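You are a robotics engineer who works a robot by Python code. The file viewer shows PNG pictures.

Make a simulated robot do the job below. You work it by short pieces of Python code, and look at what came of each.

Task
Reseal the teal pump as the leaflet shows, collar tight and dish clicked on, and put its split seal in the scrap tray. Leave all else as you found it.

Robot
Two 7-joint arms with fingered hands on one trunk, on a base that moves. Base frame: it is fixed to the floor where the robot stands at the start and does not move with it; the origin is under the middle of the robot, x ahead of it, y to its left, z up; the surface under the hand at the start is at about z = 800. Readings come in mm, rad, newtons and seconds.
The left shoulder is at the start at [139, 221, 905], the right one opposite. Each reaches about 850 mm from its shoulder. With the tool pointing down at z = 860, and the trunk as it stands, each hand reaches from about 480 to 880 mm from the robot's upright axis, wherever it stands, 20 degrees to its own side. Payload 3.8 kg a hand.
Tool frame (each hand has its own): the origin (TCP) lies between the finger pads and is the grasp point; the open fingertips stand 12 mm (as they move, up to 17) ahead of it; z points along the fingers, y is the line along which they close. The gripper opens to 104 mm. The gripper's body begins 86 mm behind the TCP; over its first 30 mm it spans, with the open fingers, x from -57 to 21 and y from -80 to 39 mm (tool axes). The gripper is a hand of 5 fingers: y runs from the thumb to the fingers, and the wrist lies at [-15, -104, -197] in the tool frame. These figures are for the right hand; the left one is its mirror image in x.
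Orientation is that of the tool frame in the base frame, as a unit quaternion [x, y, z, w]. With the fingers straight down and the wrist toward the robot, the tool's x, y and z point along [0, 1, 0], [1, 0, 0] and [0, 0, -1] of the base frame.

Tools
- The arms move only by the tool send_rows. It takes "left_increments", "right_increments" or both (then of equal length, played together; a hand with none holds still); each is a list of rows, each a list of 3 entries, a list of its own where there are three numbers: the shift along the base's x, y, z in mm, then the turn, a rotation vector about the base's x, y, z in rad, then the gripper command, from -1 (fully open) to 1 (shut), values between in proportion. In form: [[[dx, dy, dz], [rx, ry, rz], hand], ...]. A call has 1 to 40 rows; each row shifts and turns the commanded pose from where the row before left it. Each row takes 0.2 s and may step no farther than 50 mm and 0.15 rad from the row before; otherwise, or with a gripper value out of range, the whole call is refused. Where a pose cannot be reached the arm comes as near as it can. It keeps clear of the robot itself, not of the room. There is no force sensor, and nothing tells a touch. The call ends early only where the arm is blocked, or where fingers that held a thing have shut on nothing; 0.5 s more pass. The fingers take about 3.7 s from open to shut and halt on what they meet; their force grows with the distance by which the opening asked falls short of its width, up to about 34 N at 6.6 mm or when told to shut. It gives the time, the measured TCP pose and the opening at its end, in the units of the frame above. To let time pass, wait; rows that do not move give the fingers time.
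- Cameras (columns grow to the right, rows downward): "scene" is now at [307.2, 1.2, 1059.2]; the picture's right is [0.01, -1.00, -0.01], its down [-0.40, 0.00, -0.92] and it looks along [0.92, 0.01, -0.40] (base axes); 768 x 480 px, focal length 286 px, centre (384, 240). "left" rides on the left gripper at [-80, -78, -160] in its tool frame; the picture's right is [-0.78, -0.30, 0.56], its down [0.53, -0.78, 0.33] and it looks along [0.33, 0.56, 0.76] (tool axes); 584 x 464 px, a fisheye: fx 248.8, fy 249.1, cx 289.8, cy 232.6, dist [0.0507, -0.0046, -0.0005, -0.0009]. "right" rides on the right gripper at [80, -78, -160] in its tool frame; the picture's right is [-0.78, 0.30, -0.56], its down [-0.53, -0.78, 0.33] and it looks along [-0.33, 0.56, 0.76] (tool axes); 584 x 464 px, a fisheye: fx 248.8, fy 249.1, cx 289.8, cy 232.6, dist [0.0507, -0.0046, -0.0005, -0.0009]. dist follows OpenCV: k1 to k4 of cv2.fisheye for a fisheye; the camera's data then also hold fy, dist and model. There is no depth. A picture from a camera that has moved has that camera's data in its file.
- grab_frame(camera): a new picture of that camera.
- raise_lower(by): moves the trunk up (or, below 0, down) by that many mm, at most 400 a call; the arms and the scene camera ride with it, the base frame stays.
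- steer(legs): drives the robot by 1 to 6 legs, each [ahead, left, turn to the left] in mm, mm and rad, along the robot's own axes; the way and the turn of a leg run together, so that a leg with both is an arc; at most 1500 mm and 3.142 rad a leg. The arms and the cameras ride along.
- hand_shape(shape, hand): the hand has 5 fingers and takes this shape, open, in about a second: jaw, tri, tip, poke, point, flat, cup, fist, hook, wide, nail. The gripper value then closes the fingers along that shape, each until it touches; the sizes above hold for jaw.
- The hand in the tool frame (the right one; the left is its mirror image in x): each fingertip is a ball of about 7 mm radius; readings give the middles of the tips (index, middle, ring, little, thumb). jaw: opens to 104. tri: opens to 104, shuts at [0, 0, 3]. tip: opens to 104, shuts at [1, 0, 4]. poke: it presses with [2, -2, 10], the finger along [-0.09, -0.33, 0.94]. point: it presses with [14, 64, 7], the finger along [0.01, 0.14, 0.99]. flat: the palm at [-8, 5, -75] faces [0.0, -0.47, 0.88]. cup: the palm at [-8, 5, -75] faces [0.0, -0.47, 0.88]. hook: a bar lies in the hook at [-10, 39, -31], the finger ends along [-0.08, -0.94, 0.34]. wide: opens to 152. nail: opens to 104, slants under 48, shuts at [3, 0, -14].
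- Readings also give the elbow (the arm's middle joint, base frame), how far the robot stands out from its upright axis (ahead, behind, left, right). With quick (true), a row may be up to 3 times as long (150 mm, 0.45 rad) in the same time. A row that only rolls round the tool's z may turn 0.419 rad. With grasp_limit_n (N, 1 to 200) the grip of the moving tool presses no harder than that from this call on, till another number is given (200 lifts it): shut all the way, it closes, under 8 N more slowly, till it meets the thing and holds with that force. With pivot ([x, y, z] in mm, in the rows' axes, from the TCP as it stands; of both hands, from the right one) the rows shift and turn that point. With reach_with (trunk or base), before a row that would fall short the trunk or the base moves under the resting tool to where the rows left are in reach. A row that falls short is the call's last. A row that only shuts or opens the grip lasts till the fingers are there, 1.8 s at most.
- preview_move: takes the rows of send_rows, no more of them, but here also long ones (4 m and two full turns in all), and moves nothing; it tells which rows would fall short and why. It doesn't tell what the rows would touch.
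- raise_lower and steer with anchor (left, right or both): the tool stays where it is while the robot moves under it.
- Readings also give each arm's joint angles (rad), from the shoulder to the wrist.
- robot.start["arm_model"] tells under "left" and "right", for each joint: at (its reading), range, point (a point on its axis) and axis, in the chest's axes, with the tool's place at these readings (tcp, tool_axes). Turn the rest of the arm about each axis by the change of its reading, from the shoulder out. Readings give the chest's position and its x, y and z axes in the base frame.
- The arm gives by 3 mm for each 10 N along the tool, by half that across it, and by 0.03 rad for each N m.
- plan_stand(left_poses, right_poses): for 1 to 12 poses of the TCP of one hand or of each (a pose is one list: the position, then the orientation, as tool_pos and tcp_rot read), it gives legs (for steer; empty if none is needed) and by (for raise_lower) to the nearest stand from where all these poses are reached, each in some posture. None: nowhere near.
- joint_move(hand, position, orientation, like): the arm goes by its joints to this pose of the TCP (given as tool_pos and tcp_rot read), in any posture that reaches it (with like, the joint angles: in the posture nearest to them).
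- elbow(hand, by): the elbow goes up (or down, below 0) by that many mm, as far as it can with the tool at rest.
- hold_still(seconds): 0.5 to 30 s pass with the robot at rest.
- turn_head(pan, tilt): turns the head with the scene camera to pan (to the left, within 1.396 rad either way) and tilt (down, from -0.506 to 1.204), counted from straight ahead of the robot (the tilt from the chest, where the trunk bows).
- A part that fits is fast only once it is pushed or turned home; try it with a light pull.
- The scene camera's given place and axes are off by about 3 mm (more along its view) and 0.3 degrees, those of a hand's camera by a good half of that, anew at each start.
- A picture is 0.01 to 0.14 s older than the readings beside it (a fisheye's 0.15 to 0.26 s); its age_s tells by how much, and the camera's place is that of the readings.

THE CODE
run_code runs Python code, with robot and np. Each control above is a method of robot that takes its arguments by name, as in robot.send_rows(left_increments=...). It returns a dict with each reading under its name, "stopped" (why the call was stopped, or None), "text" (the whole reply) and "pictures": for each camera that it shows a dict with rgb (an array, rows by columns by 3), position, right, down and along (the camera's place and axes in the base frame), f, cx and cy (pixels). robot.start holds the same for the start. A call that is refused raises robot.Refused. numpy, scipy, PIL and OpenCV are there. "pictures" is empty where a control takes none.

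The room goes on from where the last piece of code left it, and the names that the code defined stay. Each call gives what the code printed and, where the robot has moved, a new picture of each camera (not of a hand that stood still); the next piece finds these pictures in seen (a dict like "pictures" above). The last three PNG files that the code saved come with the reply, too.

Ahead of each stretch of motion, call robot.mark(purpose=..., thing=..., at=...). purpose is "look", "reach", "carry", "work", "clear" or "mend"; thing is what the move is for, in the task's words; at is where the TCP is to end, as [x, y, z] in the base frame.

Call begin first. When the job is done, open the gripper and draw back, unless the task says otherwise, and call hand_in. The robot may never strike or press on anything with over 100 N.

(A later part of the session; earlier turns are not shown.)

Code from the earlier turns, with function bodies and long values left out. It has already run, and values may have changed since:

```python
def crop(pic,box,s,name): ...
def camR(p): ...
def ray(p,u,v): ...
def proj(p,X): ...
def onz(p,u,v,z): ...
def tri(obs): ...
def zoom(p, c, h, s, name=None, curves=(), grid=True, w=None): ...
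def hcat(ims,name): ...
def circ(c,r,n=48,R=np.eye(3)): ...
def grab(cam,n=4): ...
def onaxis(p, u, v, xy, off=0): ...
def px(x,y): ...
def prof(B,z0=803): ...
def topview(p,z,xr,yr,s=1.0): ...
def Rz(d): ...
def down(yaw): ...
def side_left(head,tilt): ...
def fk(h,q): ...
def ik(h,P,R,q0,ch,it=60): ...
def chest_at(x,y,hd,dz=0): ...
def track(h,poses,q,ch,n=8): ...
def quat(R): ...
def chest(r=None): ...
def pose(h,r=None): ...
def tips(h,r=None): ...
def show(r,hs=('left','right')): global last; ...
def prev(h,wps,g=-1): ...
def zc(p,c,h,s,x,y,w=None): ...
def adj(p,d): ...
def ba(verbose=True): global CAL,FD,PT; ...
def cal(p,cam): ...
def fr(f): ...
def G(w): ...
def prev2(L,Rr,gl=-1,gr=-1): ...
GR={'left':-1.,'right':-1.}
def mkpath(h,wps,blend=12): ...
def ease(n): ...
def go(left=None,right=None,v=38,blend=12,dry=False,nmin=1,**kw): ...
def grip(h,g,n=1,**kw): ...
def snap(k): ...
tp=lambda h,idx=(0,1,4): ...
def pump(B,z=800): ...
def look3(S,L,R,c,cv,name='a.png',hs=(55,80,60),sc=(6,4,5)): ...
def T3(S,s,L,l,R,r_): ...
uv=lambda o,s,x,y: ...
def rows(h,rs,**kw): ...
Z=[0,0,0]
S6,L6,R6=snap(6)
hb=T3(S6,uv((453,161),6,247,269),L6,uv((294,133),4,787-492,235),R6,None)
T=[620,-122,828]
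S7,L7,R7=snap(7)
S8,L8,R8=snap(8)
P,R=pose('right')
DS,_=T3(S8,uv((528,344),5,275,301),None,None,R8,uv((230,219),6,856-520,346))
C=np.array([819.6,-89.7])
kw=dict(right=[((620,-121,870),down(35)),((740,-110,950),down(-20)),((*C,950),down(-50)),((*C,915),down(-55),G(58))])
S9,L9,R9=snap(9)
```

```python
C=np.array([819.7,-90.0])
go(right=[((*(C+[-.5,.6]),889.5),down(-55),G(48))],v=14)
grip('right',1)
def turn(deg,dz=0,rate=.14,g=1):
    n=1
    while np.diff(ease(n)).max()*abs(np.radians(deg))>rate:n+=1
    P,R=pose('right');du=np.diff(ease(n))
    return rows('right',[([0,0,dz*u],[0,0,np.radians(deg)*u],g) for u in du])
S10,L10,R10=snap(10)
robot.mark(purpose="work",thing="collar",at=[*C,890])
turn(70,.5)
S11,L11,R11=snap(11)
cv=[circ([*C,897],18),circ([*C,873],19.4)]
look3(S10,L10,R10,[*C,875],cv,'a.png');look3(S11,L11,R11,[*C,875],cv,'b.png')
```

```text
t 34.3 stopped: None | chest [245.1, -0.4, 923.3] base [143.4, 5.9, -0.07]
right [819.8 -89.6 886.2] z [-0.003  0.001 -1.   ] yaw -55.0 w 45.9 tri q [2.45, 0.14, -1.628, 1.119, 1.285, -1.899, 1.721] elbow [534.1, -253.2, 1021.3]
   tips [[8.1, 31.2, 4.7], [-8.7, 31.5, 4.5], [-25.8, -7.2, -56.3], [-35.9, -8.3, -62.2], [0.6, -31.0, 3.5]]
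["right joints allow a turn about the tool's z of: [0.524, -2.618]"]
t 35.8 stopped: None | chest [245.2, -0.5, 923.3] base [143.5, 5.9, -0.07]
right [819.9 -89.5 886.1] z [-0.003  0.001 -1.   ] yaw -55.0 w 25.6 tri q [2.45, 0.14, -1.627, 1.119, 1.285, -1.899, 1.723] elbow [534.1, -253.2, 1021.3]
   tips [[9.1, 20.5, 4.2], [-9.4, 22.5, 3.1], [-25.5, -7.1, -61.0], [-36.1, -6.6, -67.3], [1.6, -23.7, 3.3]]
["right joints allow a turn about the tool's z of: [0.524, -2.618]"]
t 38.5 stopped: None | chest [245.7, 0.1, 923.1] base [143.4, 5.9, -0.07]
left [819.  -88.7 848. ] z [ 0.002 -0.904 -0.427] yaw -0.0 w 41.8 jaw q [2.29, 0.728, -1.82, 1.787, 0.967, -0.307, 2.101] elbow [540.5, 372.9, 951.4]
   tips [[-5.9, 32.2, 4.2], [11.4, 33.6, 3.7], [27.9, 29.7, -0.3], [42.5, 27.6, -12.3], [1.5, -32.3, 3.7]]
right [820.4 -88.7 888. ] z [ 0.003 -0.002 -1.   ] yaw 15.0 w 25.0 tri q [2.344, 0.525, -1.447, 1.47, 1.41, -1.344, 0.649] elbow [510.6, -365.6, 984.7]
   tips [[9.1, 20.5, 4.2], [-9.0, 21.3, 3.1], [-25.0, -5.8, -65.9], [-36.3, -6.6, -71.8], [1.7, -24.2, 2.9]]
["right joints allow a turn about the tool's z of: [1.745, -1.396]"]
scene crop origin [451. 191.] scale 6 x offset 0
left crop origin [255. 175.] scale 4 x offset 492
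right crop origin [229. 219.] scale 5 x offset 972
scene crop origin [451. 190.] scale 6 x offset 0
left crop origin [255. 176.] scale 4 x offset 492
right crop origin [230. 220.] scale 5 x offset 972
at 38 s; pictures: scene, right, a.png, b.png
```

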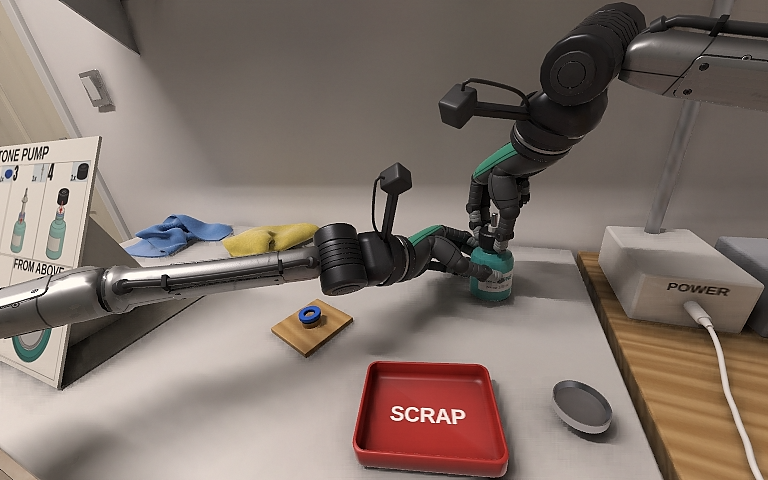

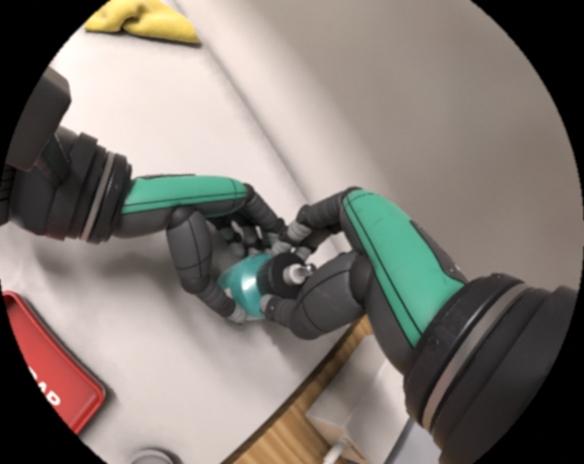

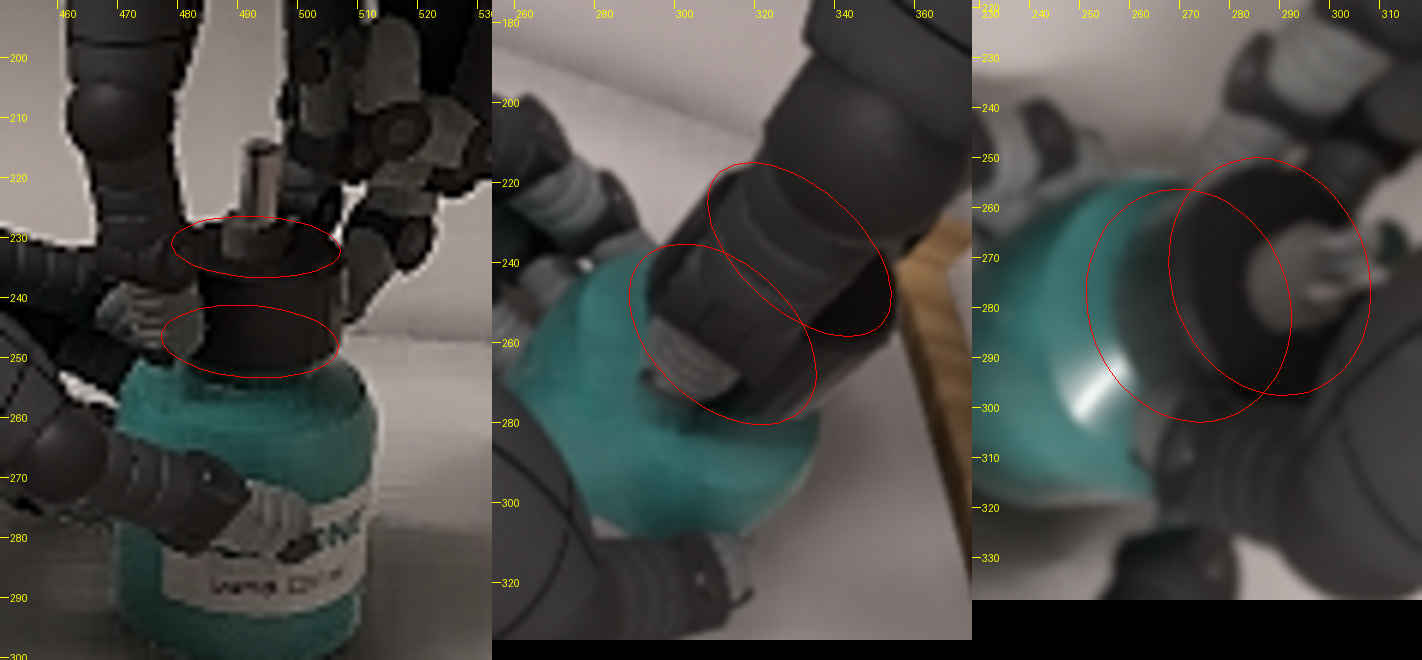

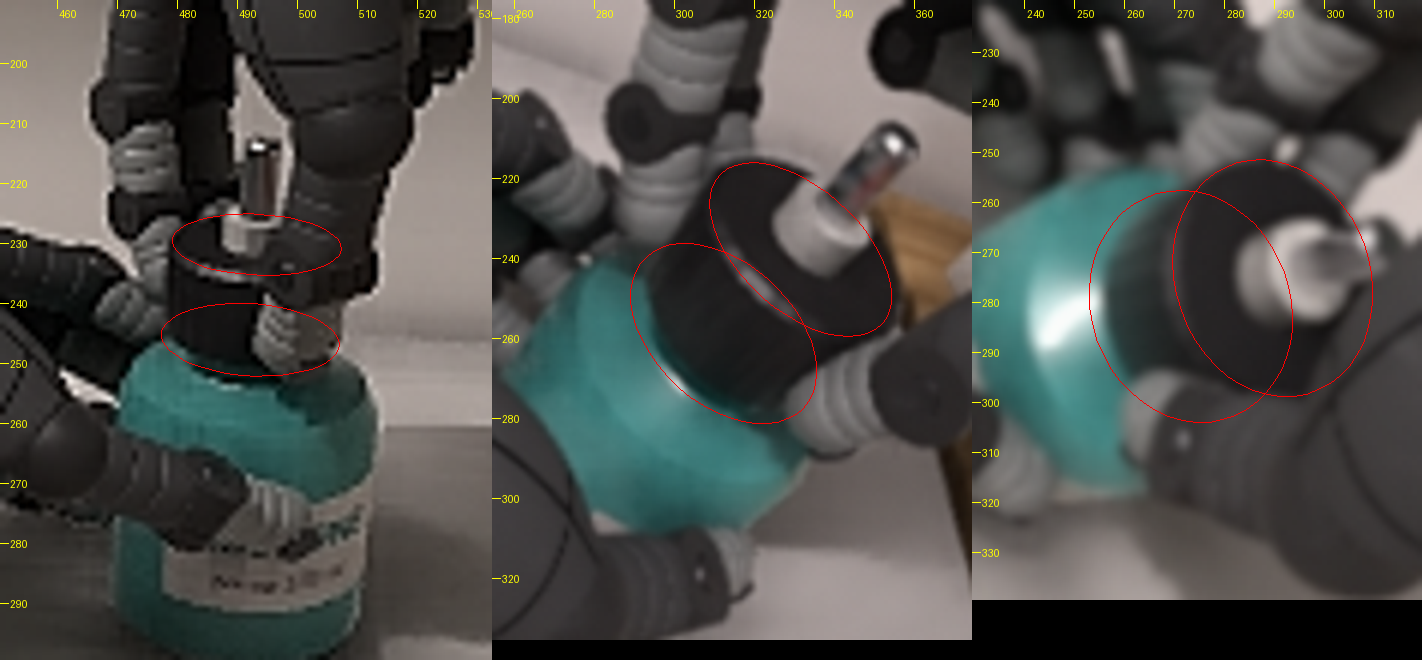

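```python
turn(70,.5)
S12,L12,R12=snap(12)
look3(S12,L12,R12,[*C,885],cv,'a.png')
```

```text
t 40.9 stopped: None | chest [245.7, 0.2, 923.1] base [143.5, 5.9, -0.07]
left [819.6 -87.9 847.5] z [ 0.004 -0.904 -0.427] yaw 0.1 w 41.9 jaw q [2.293, 0.726, -1.824, 1.785, 0.972, -0.307, 2.1] elbow [539.6, 371.4, 955.9]
   tips [[-5.9, 32.2, 4.2], [11.4, 33.6, 3.7], [27.9, 29.7, -0.3], [42.5, 27.6, -12.3], [0.4, -31.2, 3.6]]
right [819.6 -89.4 888.5] z [ 0.     0.002 -1.   ] yaw 85.1 w 25.0 tri q [2.208, 0.311, -1.204, 0.853, 1.948, -1.595, -0.895] elbow [538.5, -306.8, 959.4]
   tips [[9.8, 20.3, 4.4], [-8.8, 21.5, 4.2], [-24.9, -4.2, -66.1], [-36.3, -6.6, -71.8], [1.0, -22.8, 3.2]]
["right joints allow a turn about the tool's z of: [2.967, -0.175]"]
scene crop origin [452. 183.] scale 6 x offset 0
left crop origin [262. 168.] scale 4 x offset 492
right crop origin [236. 217.] scale 5 x offset 972
at 41 s; pictures: scene, right, a.png
```

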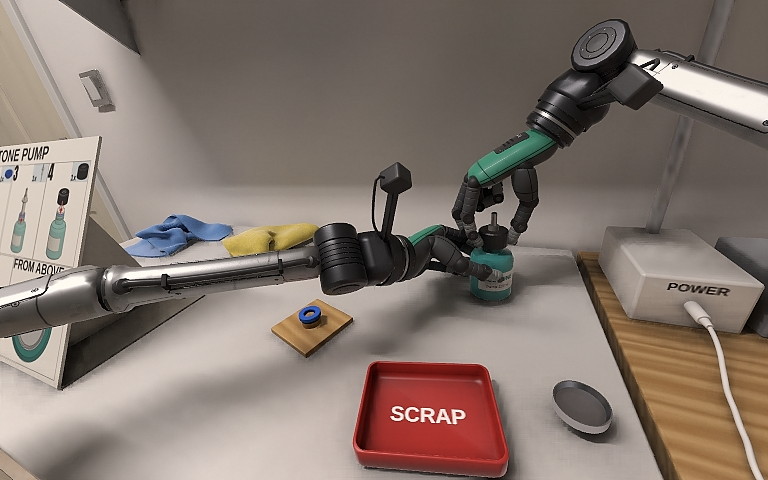

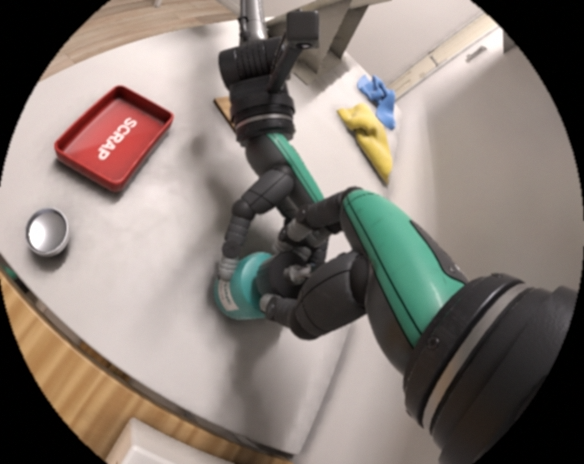

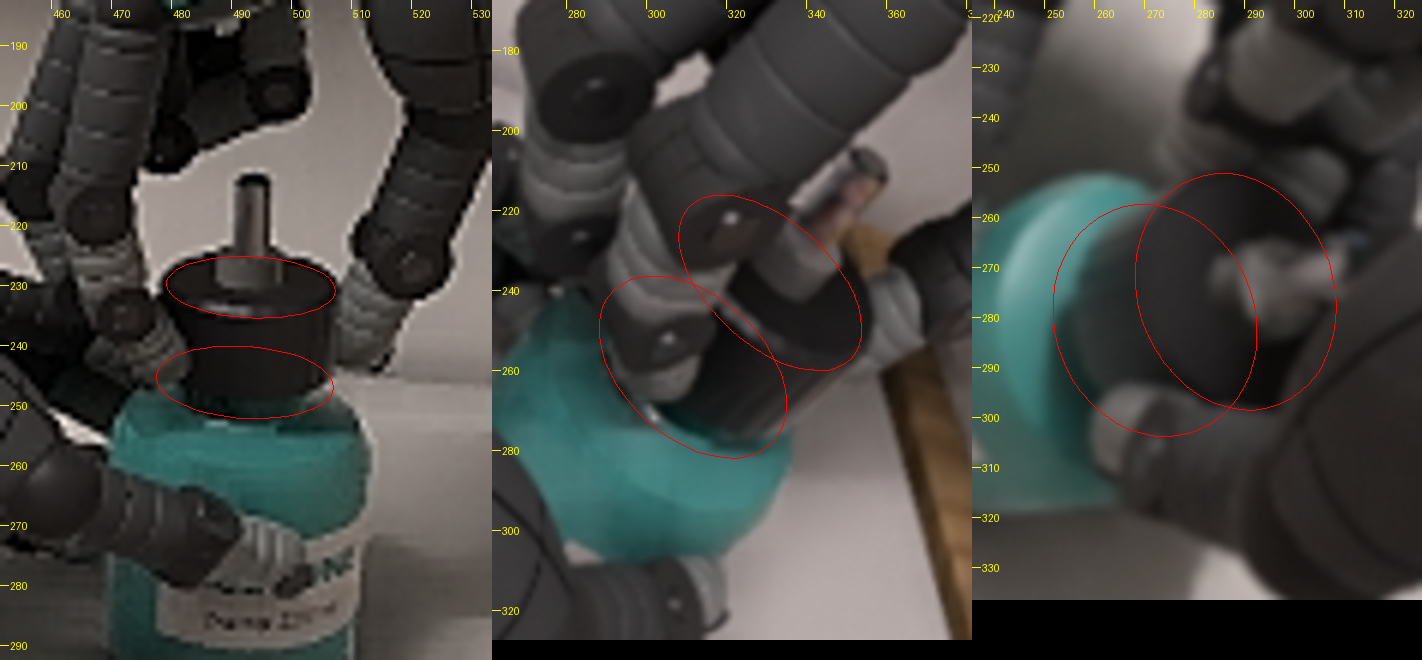

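```python
def regrip(deg,w=56,shift=Z):
    robot.mark(purpose="reach",thing="collar",at=(pose('right')[0]+shift).tolist())
    robot.send_rows(right_increments=[[Z,Z,G(w)]]);GR['right']=G(w)
    turn(deg,0,.27,G(w))
regrip(-140)
S13,L13,R13=snap(13)
look3(S13,L13,R13,[*C,885],cv,'a.png')
grip('right',1)
robot.mark(purpose="work",thing="collar",at=[*C,890])
turn(140,1.5)
S14,L14,R14=snap(14)
look3(S14,L14,R14,[*C,885],cv,'b.png')
```

```text
t 45.4 stopped: None | chest [245.6, 0.2, 923.6] base [143.5, 5.9, -0.07]
left [817.2 -89.4 847.1] z [ 0.001 -0.905 -0.425] yaw -0.0 w 42.1 jaw q [2.288, 0.728, -1.822, 1.789, 0.967, -0.305, 2.101] elbow [539.7, 373.4, 953.4]
   tips [[-5.9, 32.2, 4.2], [10.1, 33.0, 3.9], [27.7, 29.9, 0.1], [42.5, 27.6, -12.3], [-0.1, -31.3, 2.4]]
right [820.8 -88.1 887.7] z [ 0.003  0.003 -1.   ] yaw -55.2 w 56.1 tri q [2.452, 0.138, -1.625, 1.117, 1.283, -1.902, 1.728] elbow [535.1, -253.9, 1018.3]
   tips [[8.8, 35.4, 4.1], [-7.4, 36.5, 3.8], [-24.5, -7.3, -54.5], [-36.2, -7.5, -61.5], [-0.3, -35.6, 3.4]]
["right joints allow a turn about the tool's z of: [0.524, -2.618]"]
scene crop origin [452. 184.] scale 6 x offset 0
left crop origin [263. 166.] scale 4 x offset 492
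right crop origin [236. 216.] scale 5 x offset 972
t 47.3 stopped: None | chest [245.7, 0.1, 923.6] base [143.5, 5.9, -0.07]
right [821.  -88.5 887.5] z [ 0.002  0.001 -1.   ] yaw -55.1 w 29.2 tri q [2.452, 0.138, -1.625, 1.117, 1.283, -1.901, 1.726] elbow [532.5, -256.5, 1017.3]
   tips [[9.4, 20.7, 2.9], [-7.8, 21.9, 4.0], [-25.0, -7.7, -61.9], [-35.7, -6.7, -66.5], [0.5, -24.3, 2.4]]
["right joints allow a turn about the tool's z of: [0.524, -2.618]"]
t 51.8 stopped: None | chest [245.8, 0.1, 923.2] base [143.5, 5.9, -0.07]
left [819.3 -88.7 846.7] z [ 0.004 -0.906 -0.424] yaw 0.2 w 42.2 jaw q [2.293, 0.726, -1.824, 1.785, 0.972, -0.305, 2.101] elbow [539.7, 373.4, 953.4]
   tips [[-5.2, 32.2, 4.0], [11.2, 33.1, 4.5], [28.8, 29.2, 0.3], [42.5, 27.6, -12.3], [-1.9, -32.0, 2.6]]
right [820.1 -89.2 890.4] z [ 0.002  0.004 -1.   ] yaw 85.0 w 24.3 tri q [2.213, 0.307, -1.208, 0.845, 1.951, -1.595, -0.899] elbow [540.6, -305.5, 959.8]
   tips [[9.4, 20.1, 3.9], [-6.4, 22.7, 3.8], [-25.3, -4.2, -65.8], [-36.6, -4.9, -71.2], [2.3, -23.7, 2.5]]
["right joints allow a turn about the tool's z of: [2.967, -0.175]"]
scene crop origin [452. 183.] scale 6 x offset 0
left crop origin [261. 169.] scale 4 x offset 492
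right crop origin [233. 218.] scale 5 x offset 972
at 52 s; pictures: scene, a.png, b.png
```

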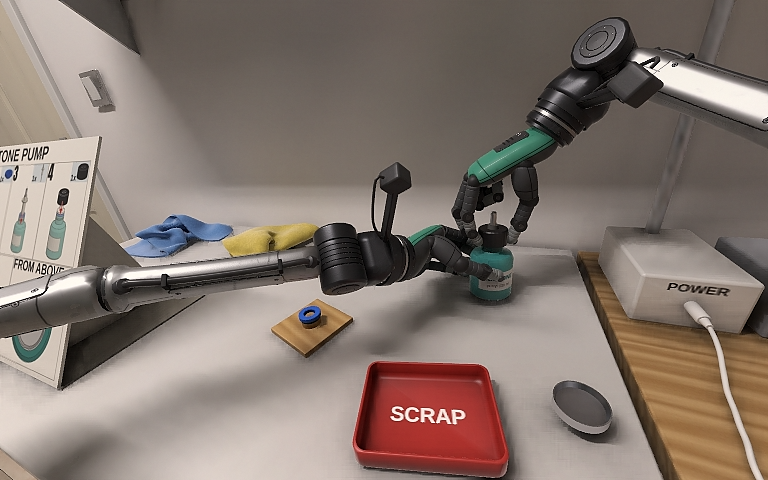

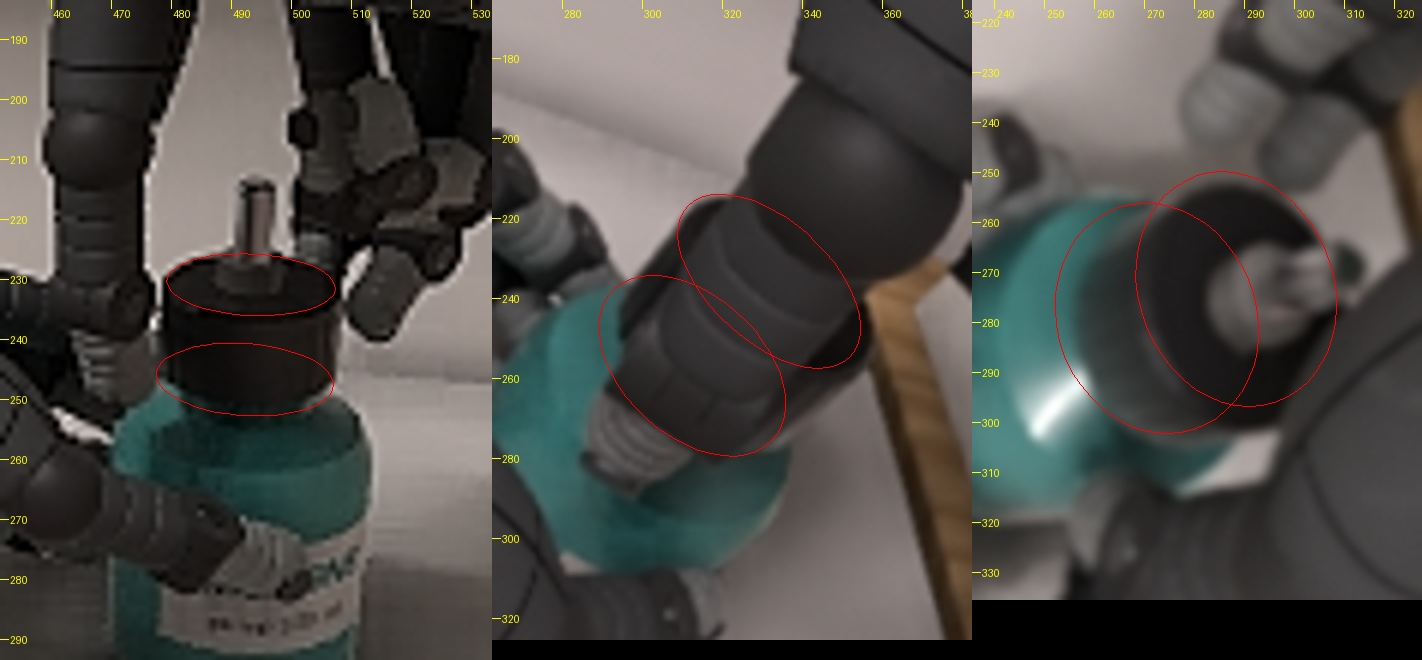

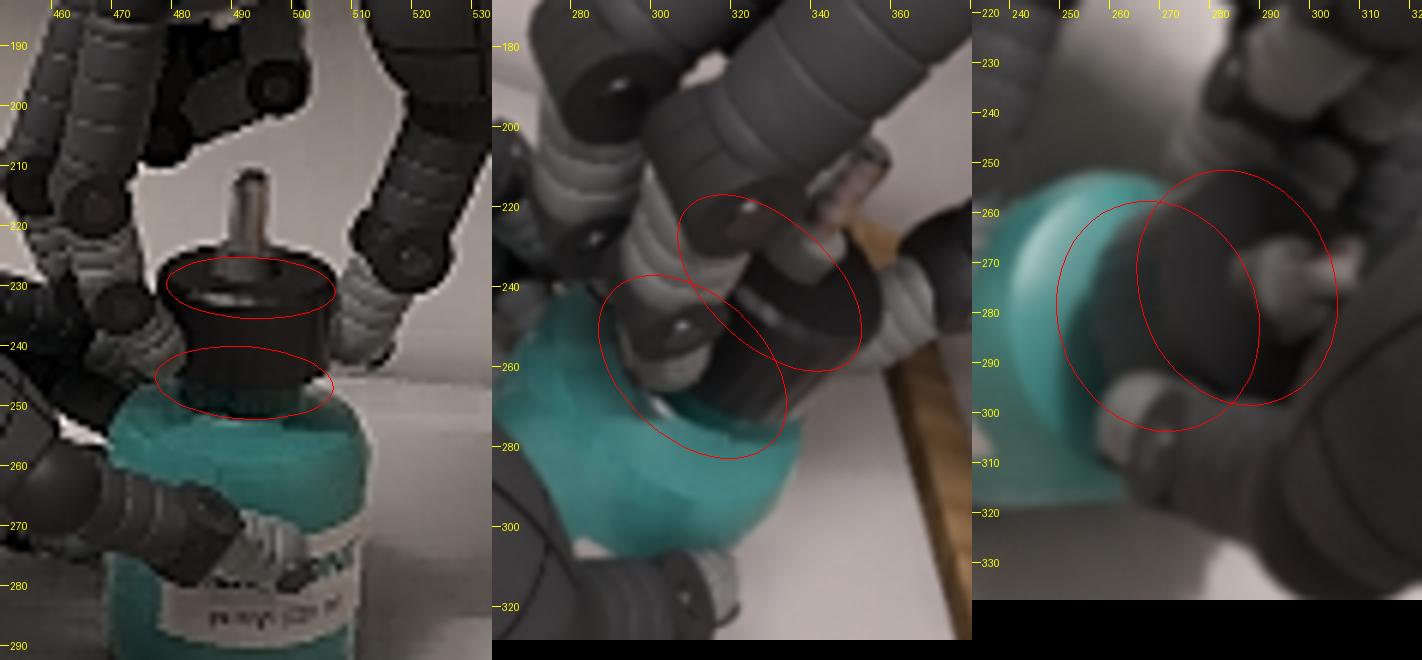

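```python
rows('right',[([0,0,1.5],Z,1),([0,0,1.5],Z,1),([0,0,1],Z,1)])
S15,L15,R15=snap(15)
look3(S15,L15,R15,[*C,885],cv,'b.png')
```

```text
t 53.0 stopped: None | chest [246.0, 0.1, 923.2] base [143.5, 5.9, -0.07]
left [820.7 -86.7 847.7] z [ 0.004 -0.906 -0.423] yaw 0.2 w 42.2 jaw q [2.299, 0.726, -1.829, 1.782, 0.984, -0.304, 2.098] elbow [537.9, 375.2, 955.1]
   tips [[-5.2, 32.2, 4.0], [11.2, 33.1, 4.5], [26.8, 28.4, -0.1], [42.5, 27.6, -12.3], [-1.9, -32.0, 2.6]]
right [819.3 -90.3 891.8] z [-0.002  0.002 -1.   ] yaw 85.1 w 24.2 tri q [2.217, 0.3, -1.206, 0.833, 1.95, -1.604, -0.901] elbow [546.0, -305.6, 963.3]
   tips [[9.7, 20.1, 4.2], [-9.7, 22.3, 4.4], [-25.3, -4.2, -65.8], [-36.6, -4.9, -71.2], [1.2, -22.8, 2.8]]
["right joints allow a turn about the tool's z of: [2.967, -0.175]"]
scene crop origin [452. 183.] scale 6 x offset 0
left crop origin [262. 169.] scale 4 x offset 492
right crop origin [233. 219.] scale 5 x offset 972
at 53 s; pictures: scene, b.png
```

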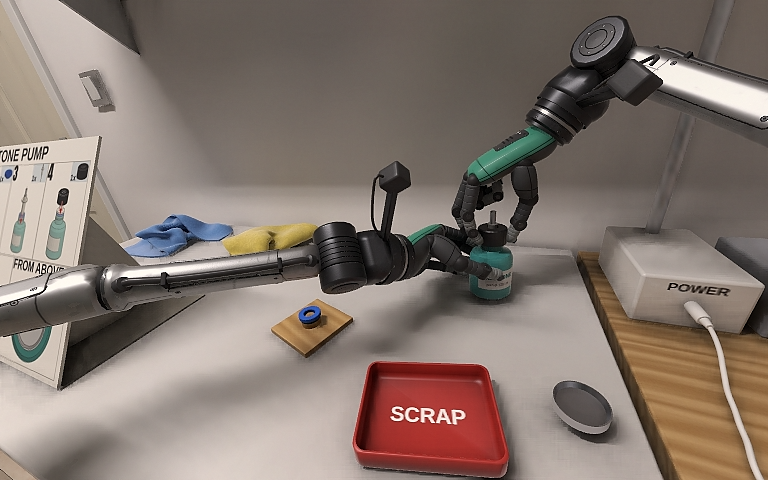

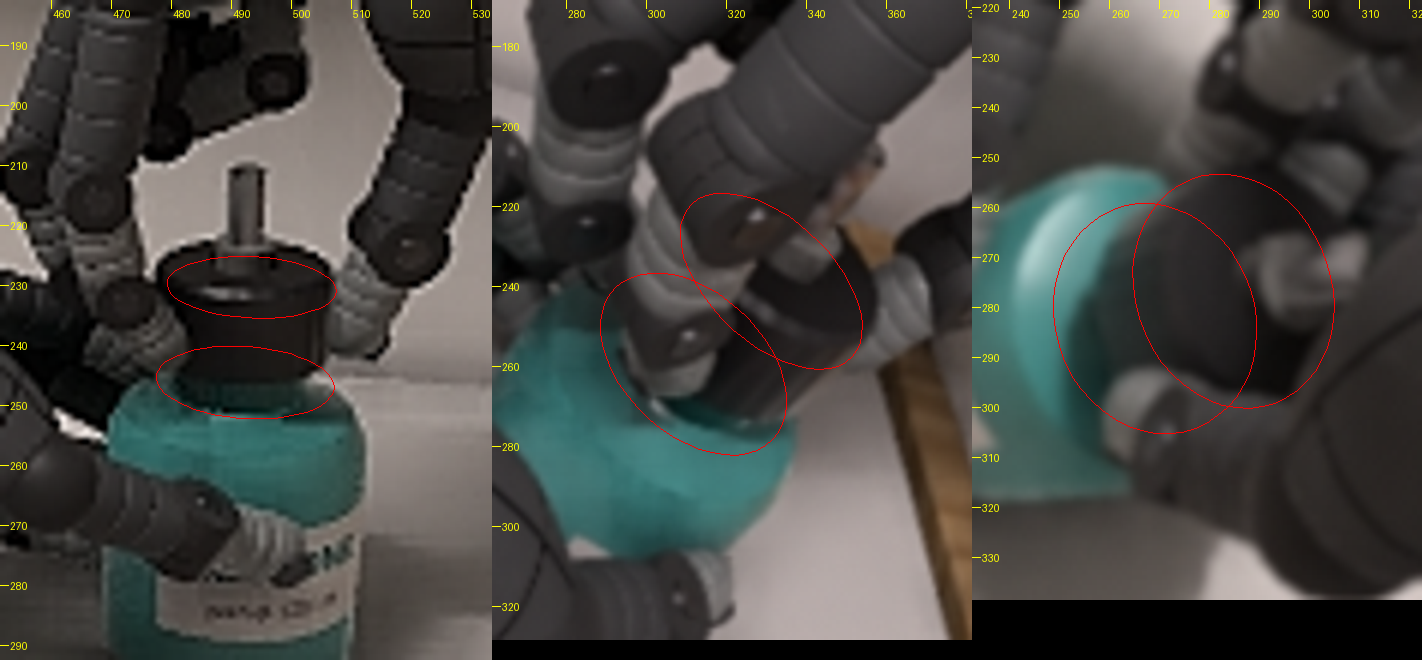

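```python
robot.send_rows(right_increments=[[[0,0,-2],Z,1],[[0,0,-1.5],Z,1]])
regrip(-140)
grip('right',1)
robot.mark(purpose="work",thing="collar",at=[*C,894])
turn(110,3)
S16,L16,R16=snap(16)
look3(S16,L16,R16,[*C,885],cv,'b.png')
```

```text
t 58.3 stopped: None | chest [245.8, 0.3, 923.3] base [143.4, 5.9, -0.07]
left [818.6 -87.6 845.7] z [ 0.004 -0.906 -0.423] yaw 0.1 w 41.6 jaw q [2.29, 0.728, -1.822, 1.789, 0.967, -0.305, 2.101] elbow [540.5, 371.0, 953.3]
   tips [[-6.4, 31.6, 3.6], [11.2, 33.1, 4.5], [27.5, 29.7, 0.0], [42.5, 27.6, -12.3], [0.1, -32.2, 3.3]]
right [820.2 -90.1 890.4] z [-0.001  0.002 -1.   ] yaw -55.3 w 56.1 tri q [2.473, 0.134, -1.651, 1.11, 1.311, -1.892, 1.726] elbow [532.2, -251.2, 1023.9]
   tips [[9.3, 35.5, 4.1], [-9.0, 35.5, 3.5], [-25.3, -6.9, -56.2], [-36.2, -7.7, -62.4], [1.0, -35.9, 3.1]]
["right joints allow a turn about the tool's z of: [0.524, -2.618]"]
t 60.2 stopped: None | chest [245.8, 0.2, 923.3] base [143.5, 5.9, -0.07]
right [821.2 -89.5 891.8] z [-0.002 -0.001 -1.   ] yaw -55.1 w 26.6 tri q [2.473, 0.133, -1.651, 1.107, 1.311, -1.89, 1.721] elbow [532.2, -251.2, 1023.9]
   tips [[9.1, 18.6, 4.4], [-9.5, 22.3, 4.0], [-24.0, -6.7, -61.6], [-36.2, -6.7, -67.1], [-0.4, -23.7, 3.0]]
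["right joints allow a turn about the tool's z of: [0.524, -2.618]"]
t 63.9 stopped: None | chest [246.5, -0.7, 922.2] base [143.5, 5.9, -0.07]
left [819.3 -88.5 847.9] z [ 0.003 -0.905 -0.426] yaw 0.2 w 42.0 jaw q [2.299, 0.724, -1.827, 1.785, 0.979, -0.309, 2.098] elbow [540.1, 372.8, 955.0]
   tips [[-6.3, 32.3, 4.7], [11.2, 33.1, 4.5], [27.5, 28.0, 0.6], [42.5, 27.6, -12.3], [-2.6, -32.4, 3.4]]
right [820.6 -89.9 894.1] z [-0.003 -0.001 -1.   ] yaw 55.3 w 23.0 tri q [2.26, 0.492, -1.326, 1.222, 1.799, -1.332, -0.258] elbow [519.7, -354.0, 968.8]
   tips [[9.1, 18.6, 4.4], [-9.9, 21.7, 3.9], [-25.5, -5.2, -65.5], [-37.8, -4.9, -70.7], [0.2, -23.1, 3.4]]
["right joints allow a turn about the tool's z of: [2.443, -0.698]"]
scene crop origin [452. 182.] scale 6 x offset 0
left crop origin [264. 168.] scale 4 x offset 492
right crop origin [232. 219.] scale 5 x offset 972
at 64 s; pictures: scene, right, b.png
```

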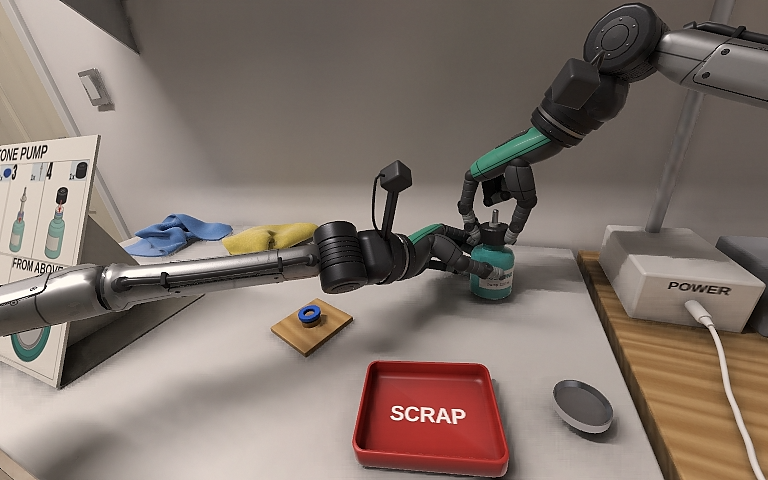

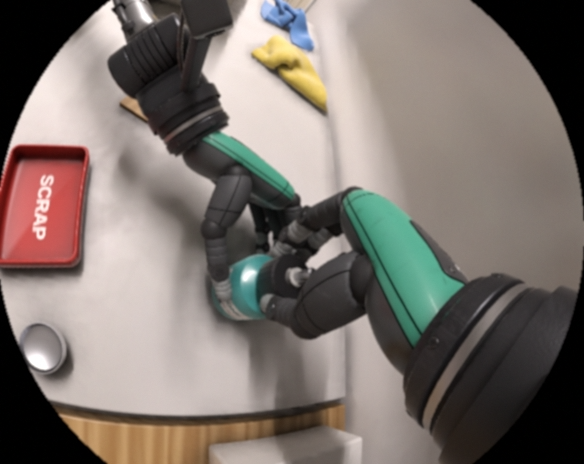

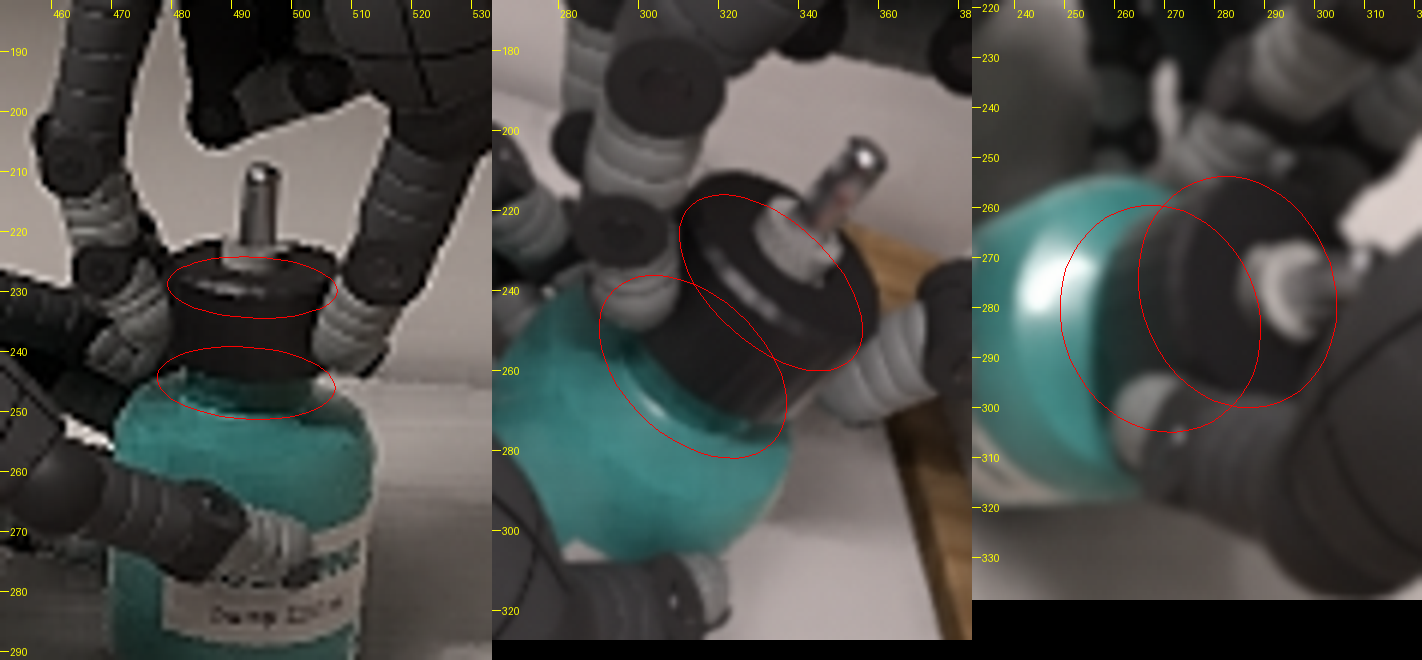

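```python
turn(28,3)
S17,L17,R17=snap(17)
look3(S17,L17,R17,[*C,885],cv,'b.png')
```

```text
t 65.6 stopped: None | chest [246.4, -0.8, 922.2] base [143.5, 5.9, -0.07]
left [819.9 -87.6 847.7] z [ 0.002 -0.904 -0.427] yaw 0.1 w 42.0 jaw q [2.302, 0.726, -1.827, 1.784, 0.984, -0.307, 2.098] elbow [540.1, 372.8, 955.0]
   tips [[-5.8, 33.0, 4.5], [11.2, 33.1, 4.5], [27.5, 28.3, -0.1], [42.5, 27.6, -12.3], [-2.6, -32.4, 3.4]]
right [820.  -89.9 894.9] z [-0.004  0.006 -1.   ] yaw 83.3 w 23.0 tri q [2.224, 0.316, -1.211, 0.859, 1.951, -1.588, -0.86] elbow [539.6, -305.9, 963.4]
   tips [[9.1, 18.6, 4.4], [-9.9, 21.7, 3.9], [-25.5, -5.2, -65.5], [-37.8, -4.9, -70.7], [-0.9, -23.2, 3.3]]
["right joints allow a turn about the tool's z of: [2.967, -0.175]"]
scene crop origin [452. 182.] scale 6 x offset 0
left crop origin [262. 170.] scale 4 x offset 492
right crop origin [232. 221.] scale 5 x offset 972
at 66 s; pictures: scene, right, b.png
```

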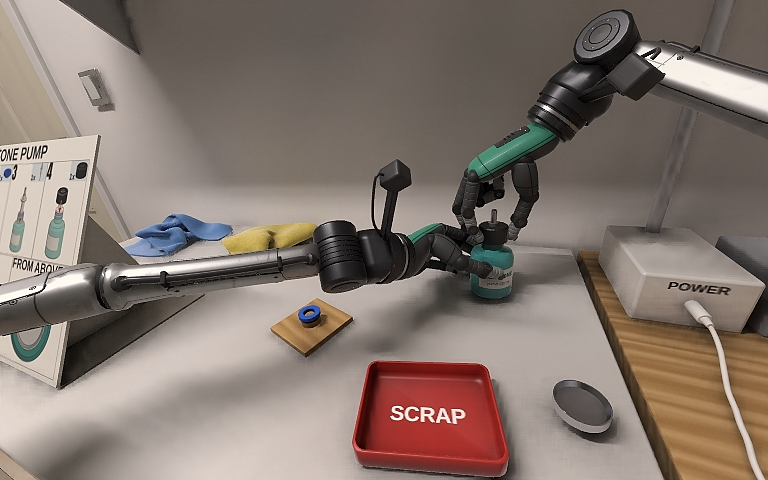

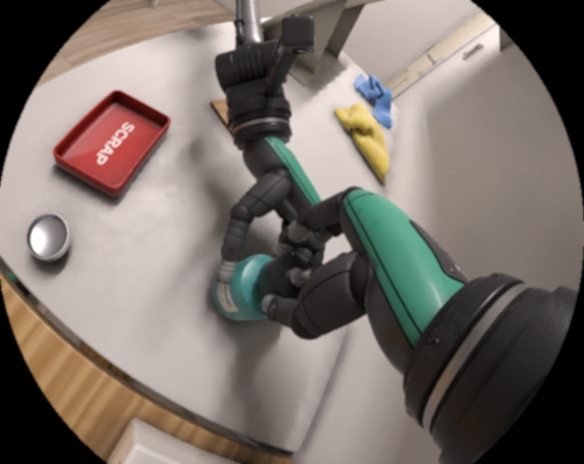

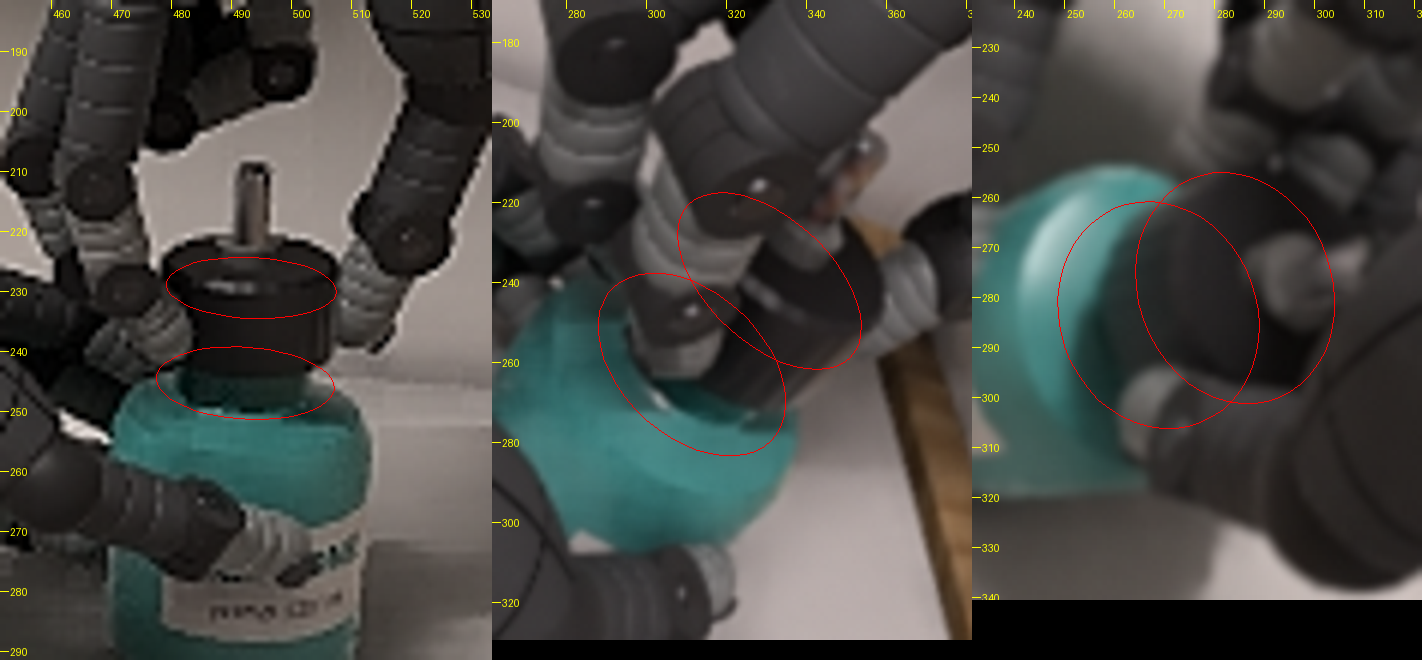

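```python
rows('right',[([0,0,1.5],Z,1),([0,0,1.5],Z,1)])
S18,L18,R18=snap(18)
look3(S18,L18,R18,[*C,885],cv,'b.png')
```

```text
t 66.4 stopped: None | chest [246.5, -0.7, 922.2] base [143.5, 5.9, -0.07]
left [821.3 -87.9 850.3] z [ 0.002 -0.906 -0.424] yaw 0.1 w 42.0 jaw q [2.304, 0.724, -1.827, 1.784, 0.988, -0.305, 2.096] elbow [539.0, 375.1, 955.6]
   tips [[-6.7, 31.9, 4.0], [11.2, 33.1, 4.5], [27.5, 28.3, -0.1], [42.5, 27.6, -12.3], [-0.8, -32.5, 3.3]]
right [820.1 -90.8 896.4] z [-0.004  0.006 -1.   ] yaw 83.3 w 22.6 tri q [2.225, 0.316, -1.21, 0.857, 1.951, -1.592, -0.86] elbow [539.6, -305.9, 963.4]
   tips [[9.1, 18.6, 4.4], [-9.4, 22.3, 4.0], [-25.5, -5.2, -65.5], [-37.8, -4.9, -70.7], [-0.9, -23.2, 3.3]]
["right joints allow a turn about the tool's z of: [2.967, -0.175]"]
scene crop origin [452. 182.] scale 6 x offset 0
left crop origin [259. 171.] scale 4 x offset 492
right crop origin [230. 220.] scale 5 x offset 972
at 66 s; pictures: scene, b.png
```

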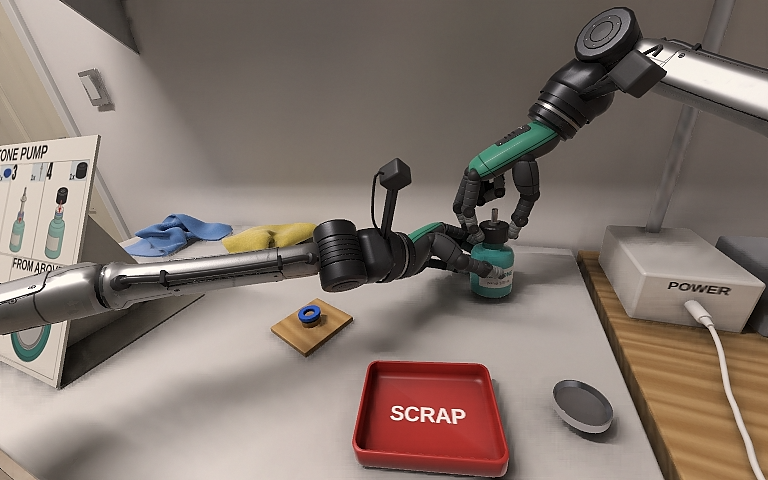

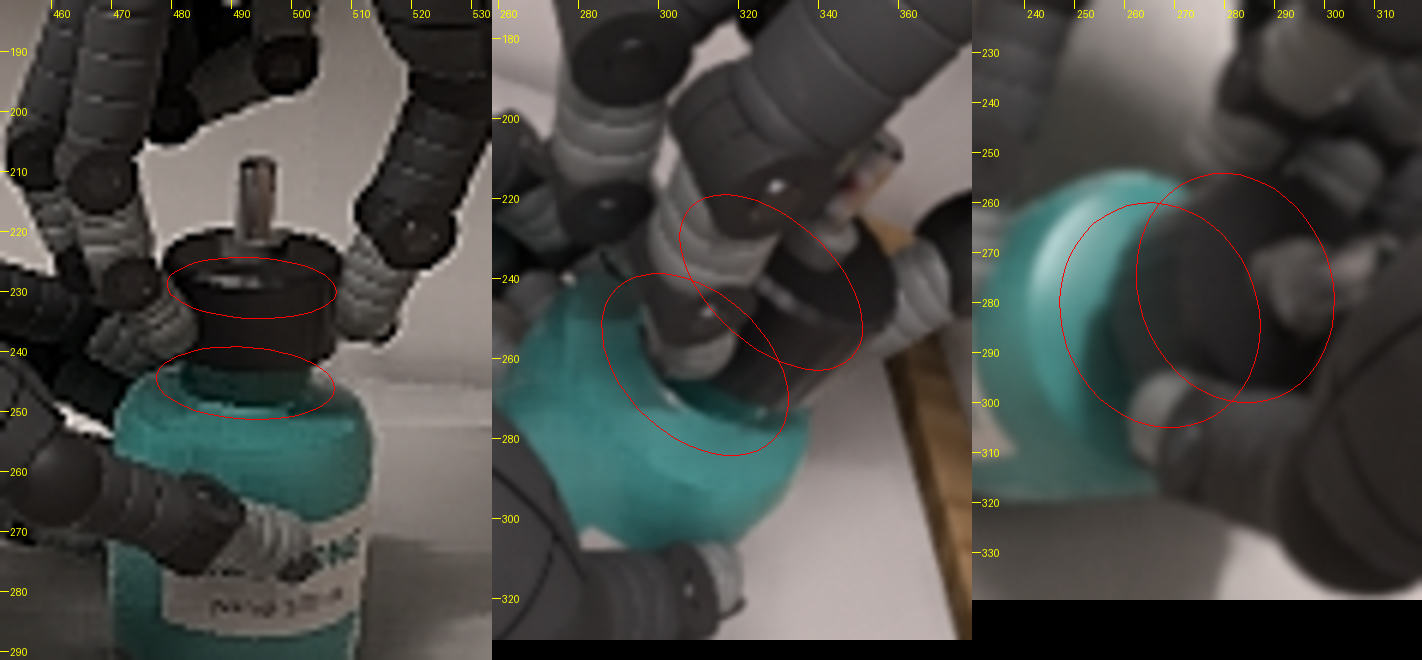

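```python
robot.send_rows(right_increments=[[[0,0,-4],Z,1],[[0,0,-3],Z,1]])
regrip(-140)
grip('right',1)
robot.mark(purpose="work",thing="collar",at=[*C,896])
turn(140,4)
S19,L19,R19=snap(19)
look3(S19,L19,R19,[*C,885],cv,'b.png')
```

```text
t 72.0 stopped: None | chest [244.1, -0.8, 922.7] base [143.5, 5.9, -0.07]
left [818.1 -88.3 847.2] z [ 0.001 -0.905 -0.425] yaw -0.0 w 42.3 jaw q [2.29, 0.728, -1.824, 1.789, 0.967, -0.305, 2.101] elbow [540.0, 373.3, 953.4]
   tips [[-6.1, 32.9, 3.9], [9.4, 33.0, 4.0], [26.9, 29.9, -0.5], [42.5, 27.6, -12.3], [-0.3, -32.4, 2.4]]
right [821.1 -88.  892.3] z [ 0.001 -0.002 -1.   ] yaw -57.1 w 56.1 tri q [2.482, 0.112, -1.665, 1.079, 1.325, -1.902, 1.742] elbow [530.3, -246.3, 1021.5]
   tips [[9.3, 35.7, 3.8], [-8.4, 34.5, 4.7], [-25.8, -7.0, -56.3], [-36.4, -9.2, -62.5], [-0.7, -36.2, 4.0]]
["right joints allow a turn about the tool's z of: [0.524, -2.618]"]
t 73.9 stopped: None | chest [244.1, -0.8, 922.7] base [143.5, 5.9, -0.07]
right [821.2 -88.  892.3] z [ 0.002  0.001 -1.   ] yaw -57.0 w 28.4 tri q [2.482, 0.113, -1.665, 1.079, 1.325, -1.902, 1.742] elbow [530.3, -246.3, 1021.5]
   tips [[8.7, 20.5, 3.6], [-8.6, 22.1, 3.9], [-24.7, -7.0, -60.9], [-36.5, -8.6, -67.3], [1.3, -22.7, 3.9]]
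["right joints allow a turn about the tool's z of: [0.524, -2.618]"]
t 78.2 stopped: None | chest [244.6, -1.2, 924.1] base [143.5, 5.9, -0.07]
left [818.8 -88.8 847.7] z [ 0.002 -0.905 -0.425] yaw 0.1 w 42.4 jaw q [2.29, 0.726, -1.826, 1.784, 0.97, -0.305, 2.101] elbow [538.1, 373.3, 956.1]
   tips [[-4.6, 32.5, 3.5], [10.9, 31.7, 3.8], [27.6, 29.2, 0.2], [42.5, 27.6, -12.3], [-2.0, -31.3, 2.5]]
right [820.  -89.9 894.7] z [ 0.  0. -1.] yaw 83.0 w 24.1 tri q [2.217, 0.316, -1.208, 0.862, 1.939, -1.585, -0.857] elbow [537.6, -308.3, 963.7]
   tips [[7.8, 19.6, 4.2], [-8.6, 22.1, 3.9], [-25.4, -5.3, -65.6], [-37.7, -5.2, -71.7], [1.3, -22.7, 3.9]]
["right joints allow a turn about the tool's z of: [2.967, -0.175]"]
scene crop origin [451. 185.] scale 6 x offset 0
left crop origin [263. 169.] scale 4 x offset 492
right crop origin [231. 220.] scale 5 x offset 972
at 78 s; pictures: scene, b.png
```

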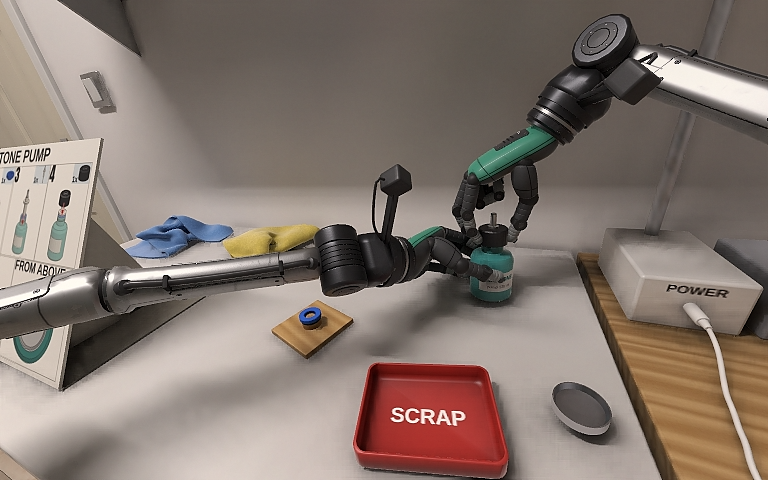

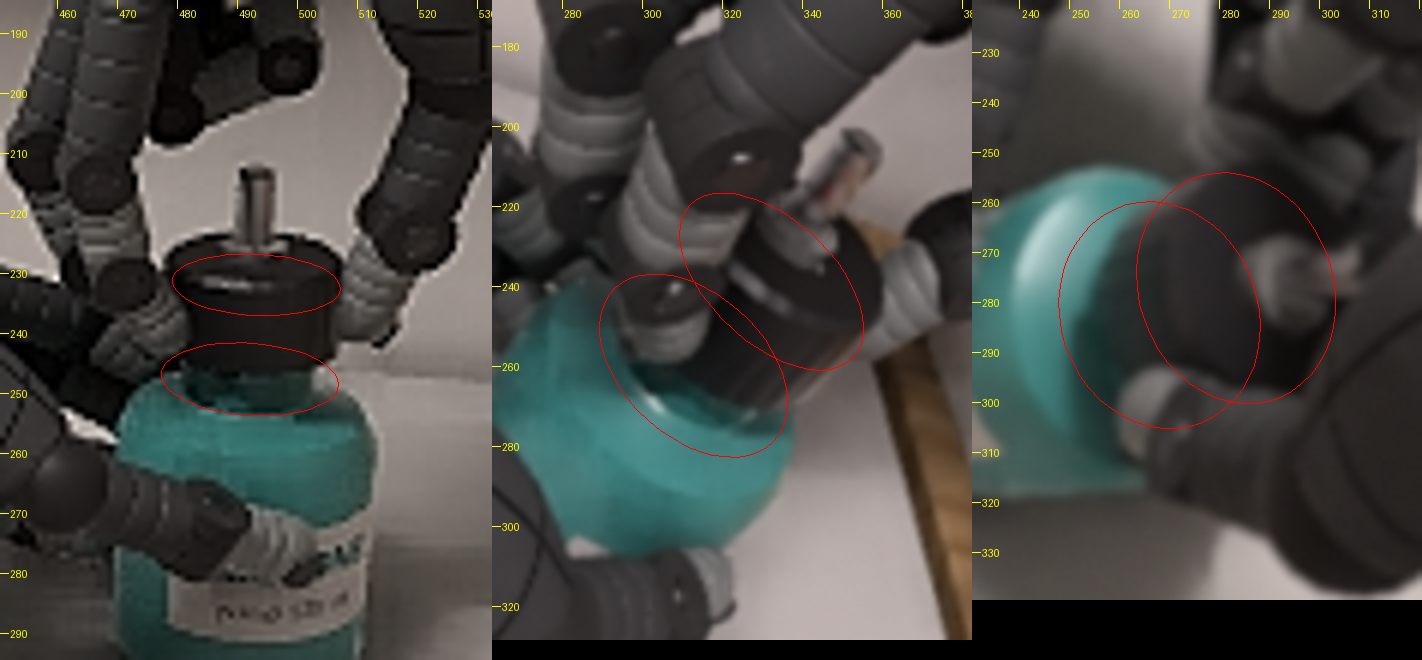

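```python
rows('right',[([0,0,2],Z,1),([0,0,2],Z,1),([0,0,2],Z,1)])
S20,L20,R20=snap(20)
look3(S20,L20,R20,[*C,885],cv,'b.png')
```

```text
t 79.3 stopped: None | chest [244.7, -1.3, 924.0] base [143.5, 5.9, -0.07]
left [819.8 -87.4 850.2] z [ 0.005 -0.907 -0.421] yaw 0.3 w 42.4 jaw q [2.295, 0.726, -1.827, 1.782, 0.979, -0.302, 2.1] elbow [536.4, 373.4, 959.3]
   tips [[-4.5, 33.3, 4.4], [10.9, 31.7, 3.8], [27.6, 29.2, 0.2], [42.5, 27.6, -12.3], [-2.0, -31.3, 2.5]]
right [821.1 -90.3 899.3] z [-0.    -0.002 -1.   ] yaw 83.0 w 23.6 tri q [2.224, 0.3, -1.206, 0.836, 1.937, -1.597, -0.864] elbow [540.6, -304.1, 965.4]
   tips [[7.8, 19.6, 4.2], [-8.6, 22.1, 3.9], [-25.4, -5.3, -65.6], [-37.7, -5.2, -71.7], [1.3, -22.7, 3.9]]
["right joints allow a turn about the tool's z of: [2.967, -0.175]"]
scene crop origin [451. 185.] scale 6 x offset 0
left crop origin [260. 172.] scale 4 x offset 492
right crop origin [228. 220.] scale 5 x offset 972
at 79 s; pictures: scene, right, b.png
```

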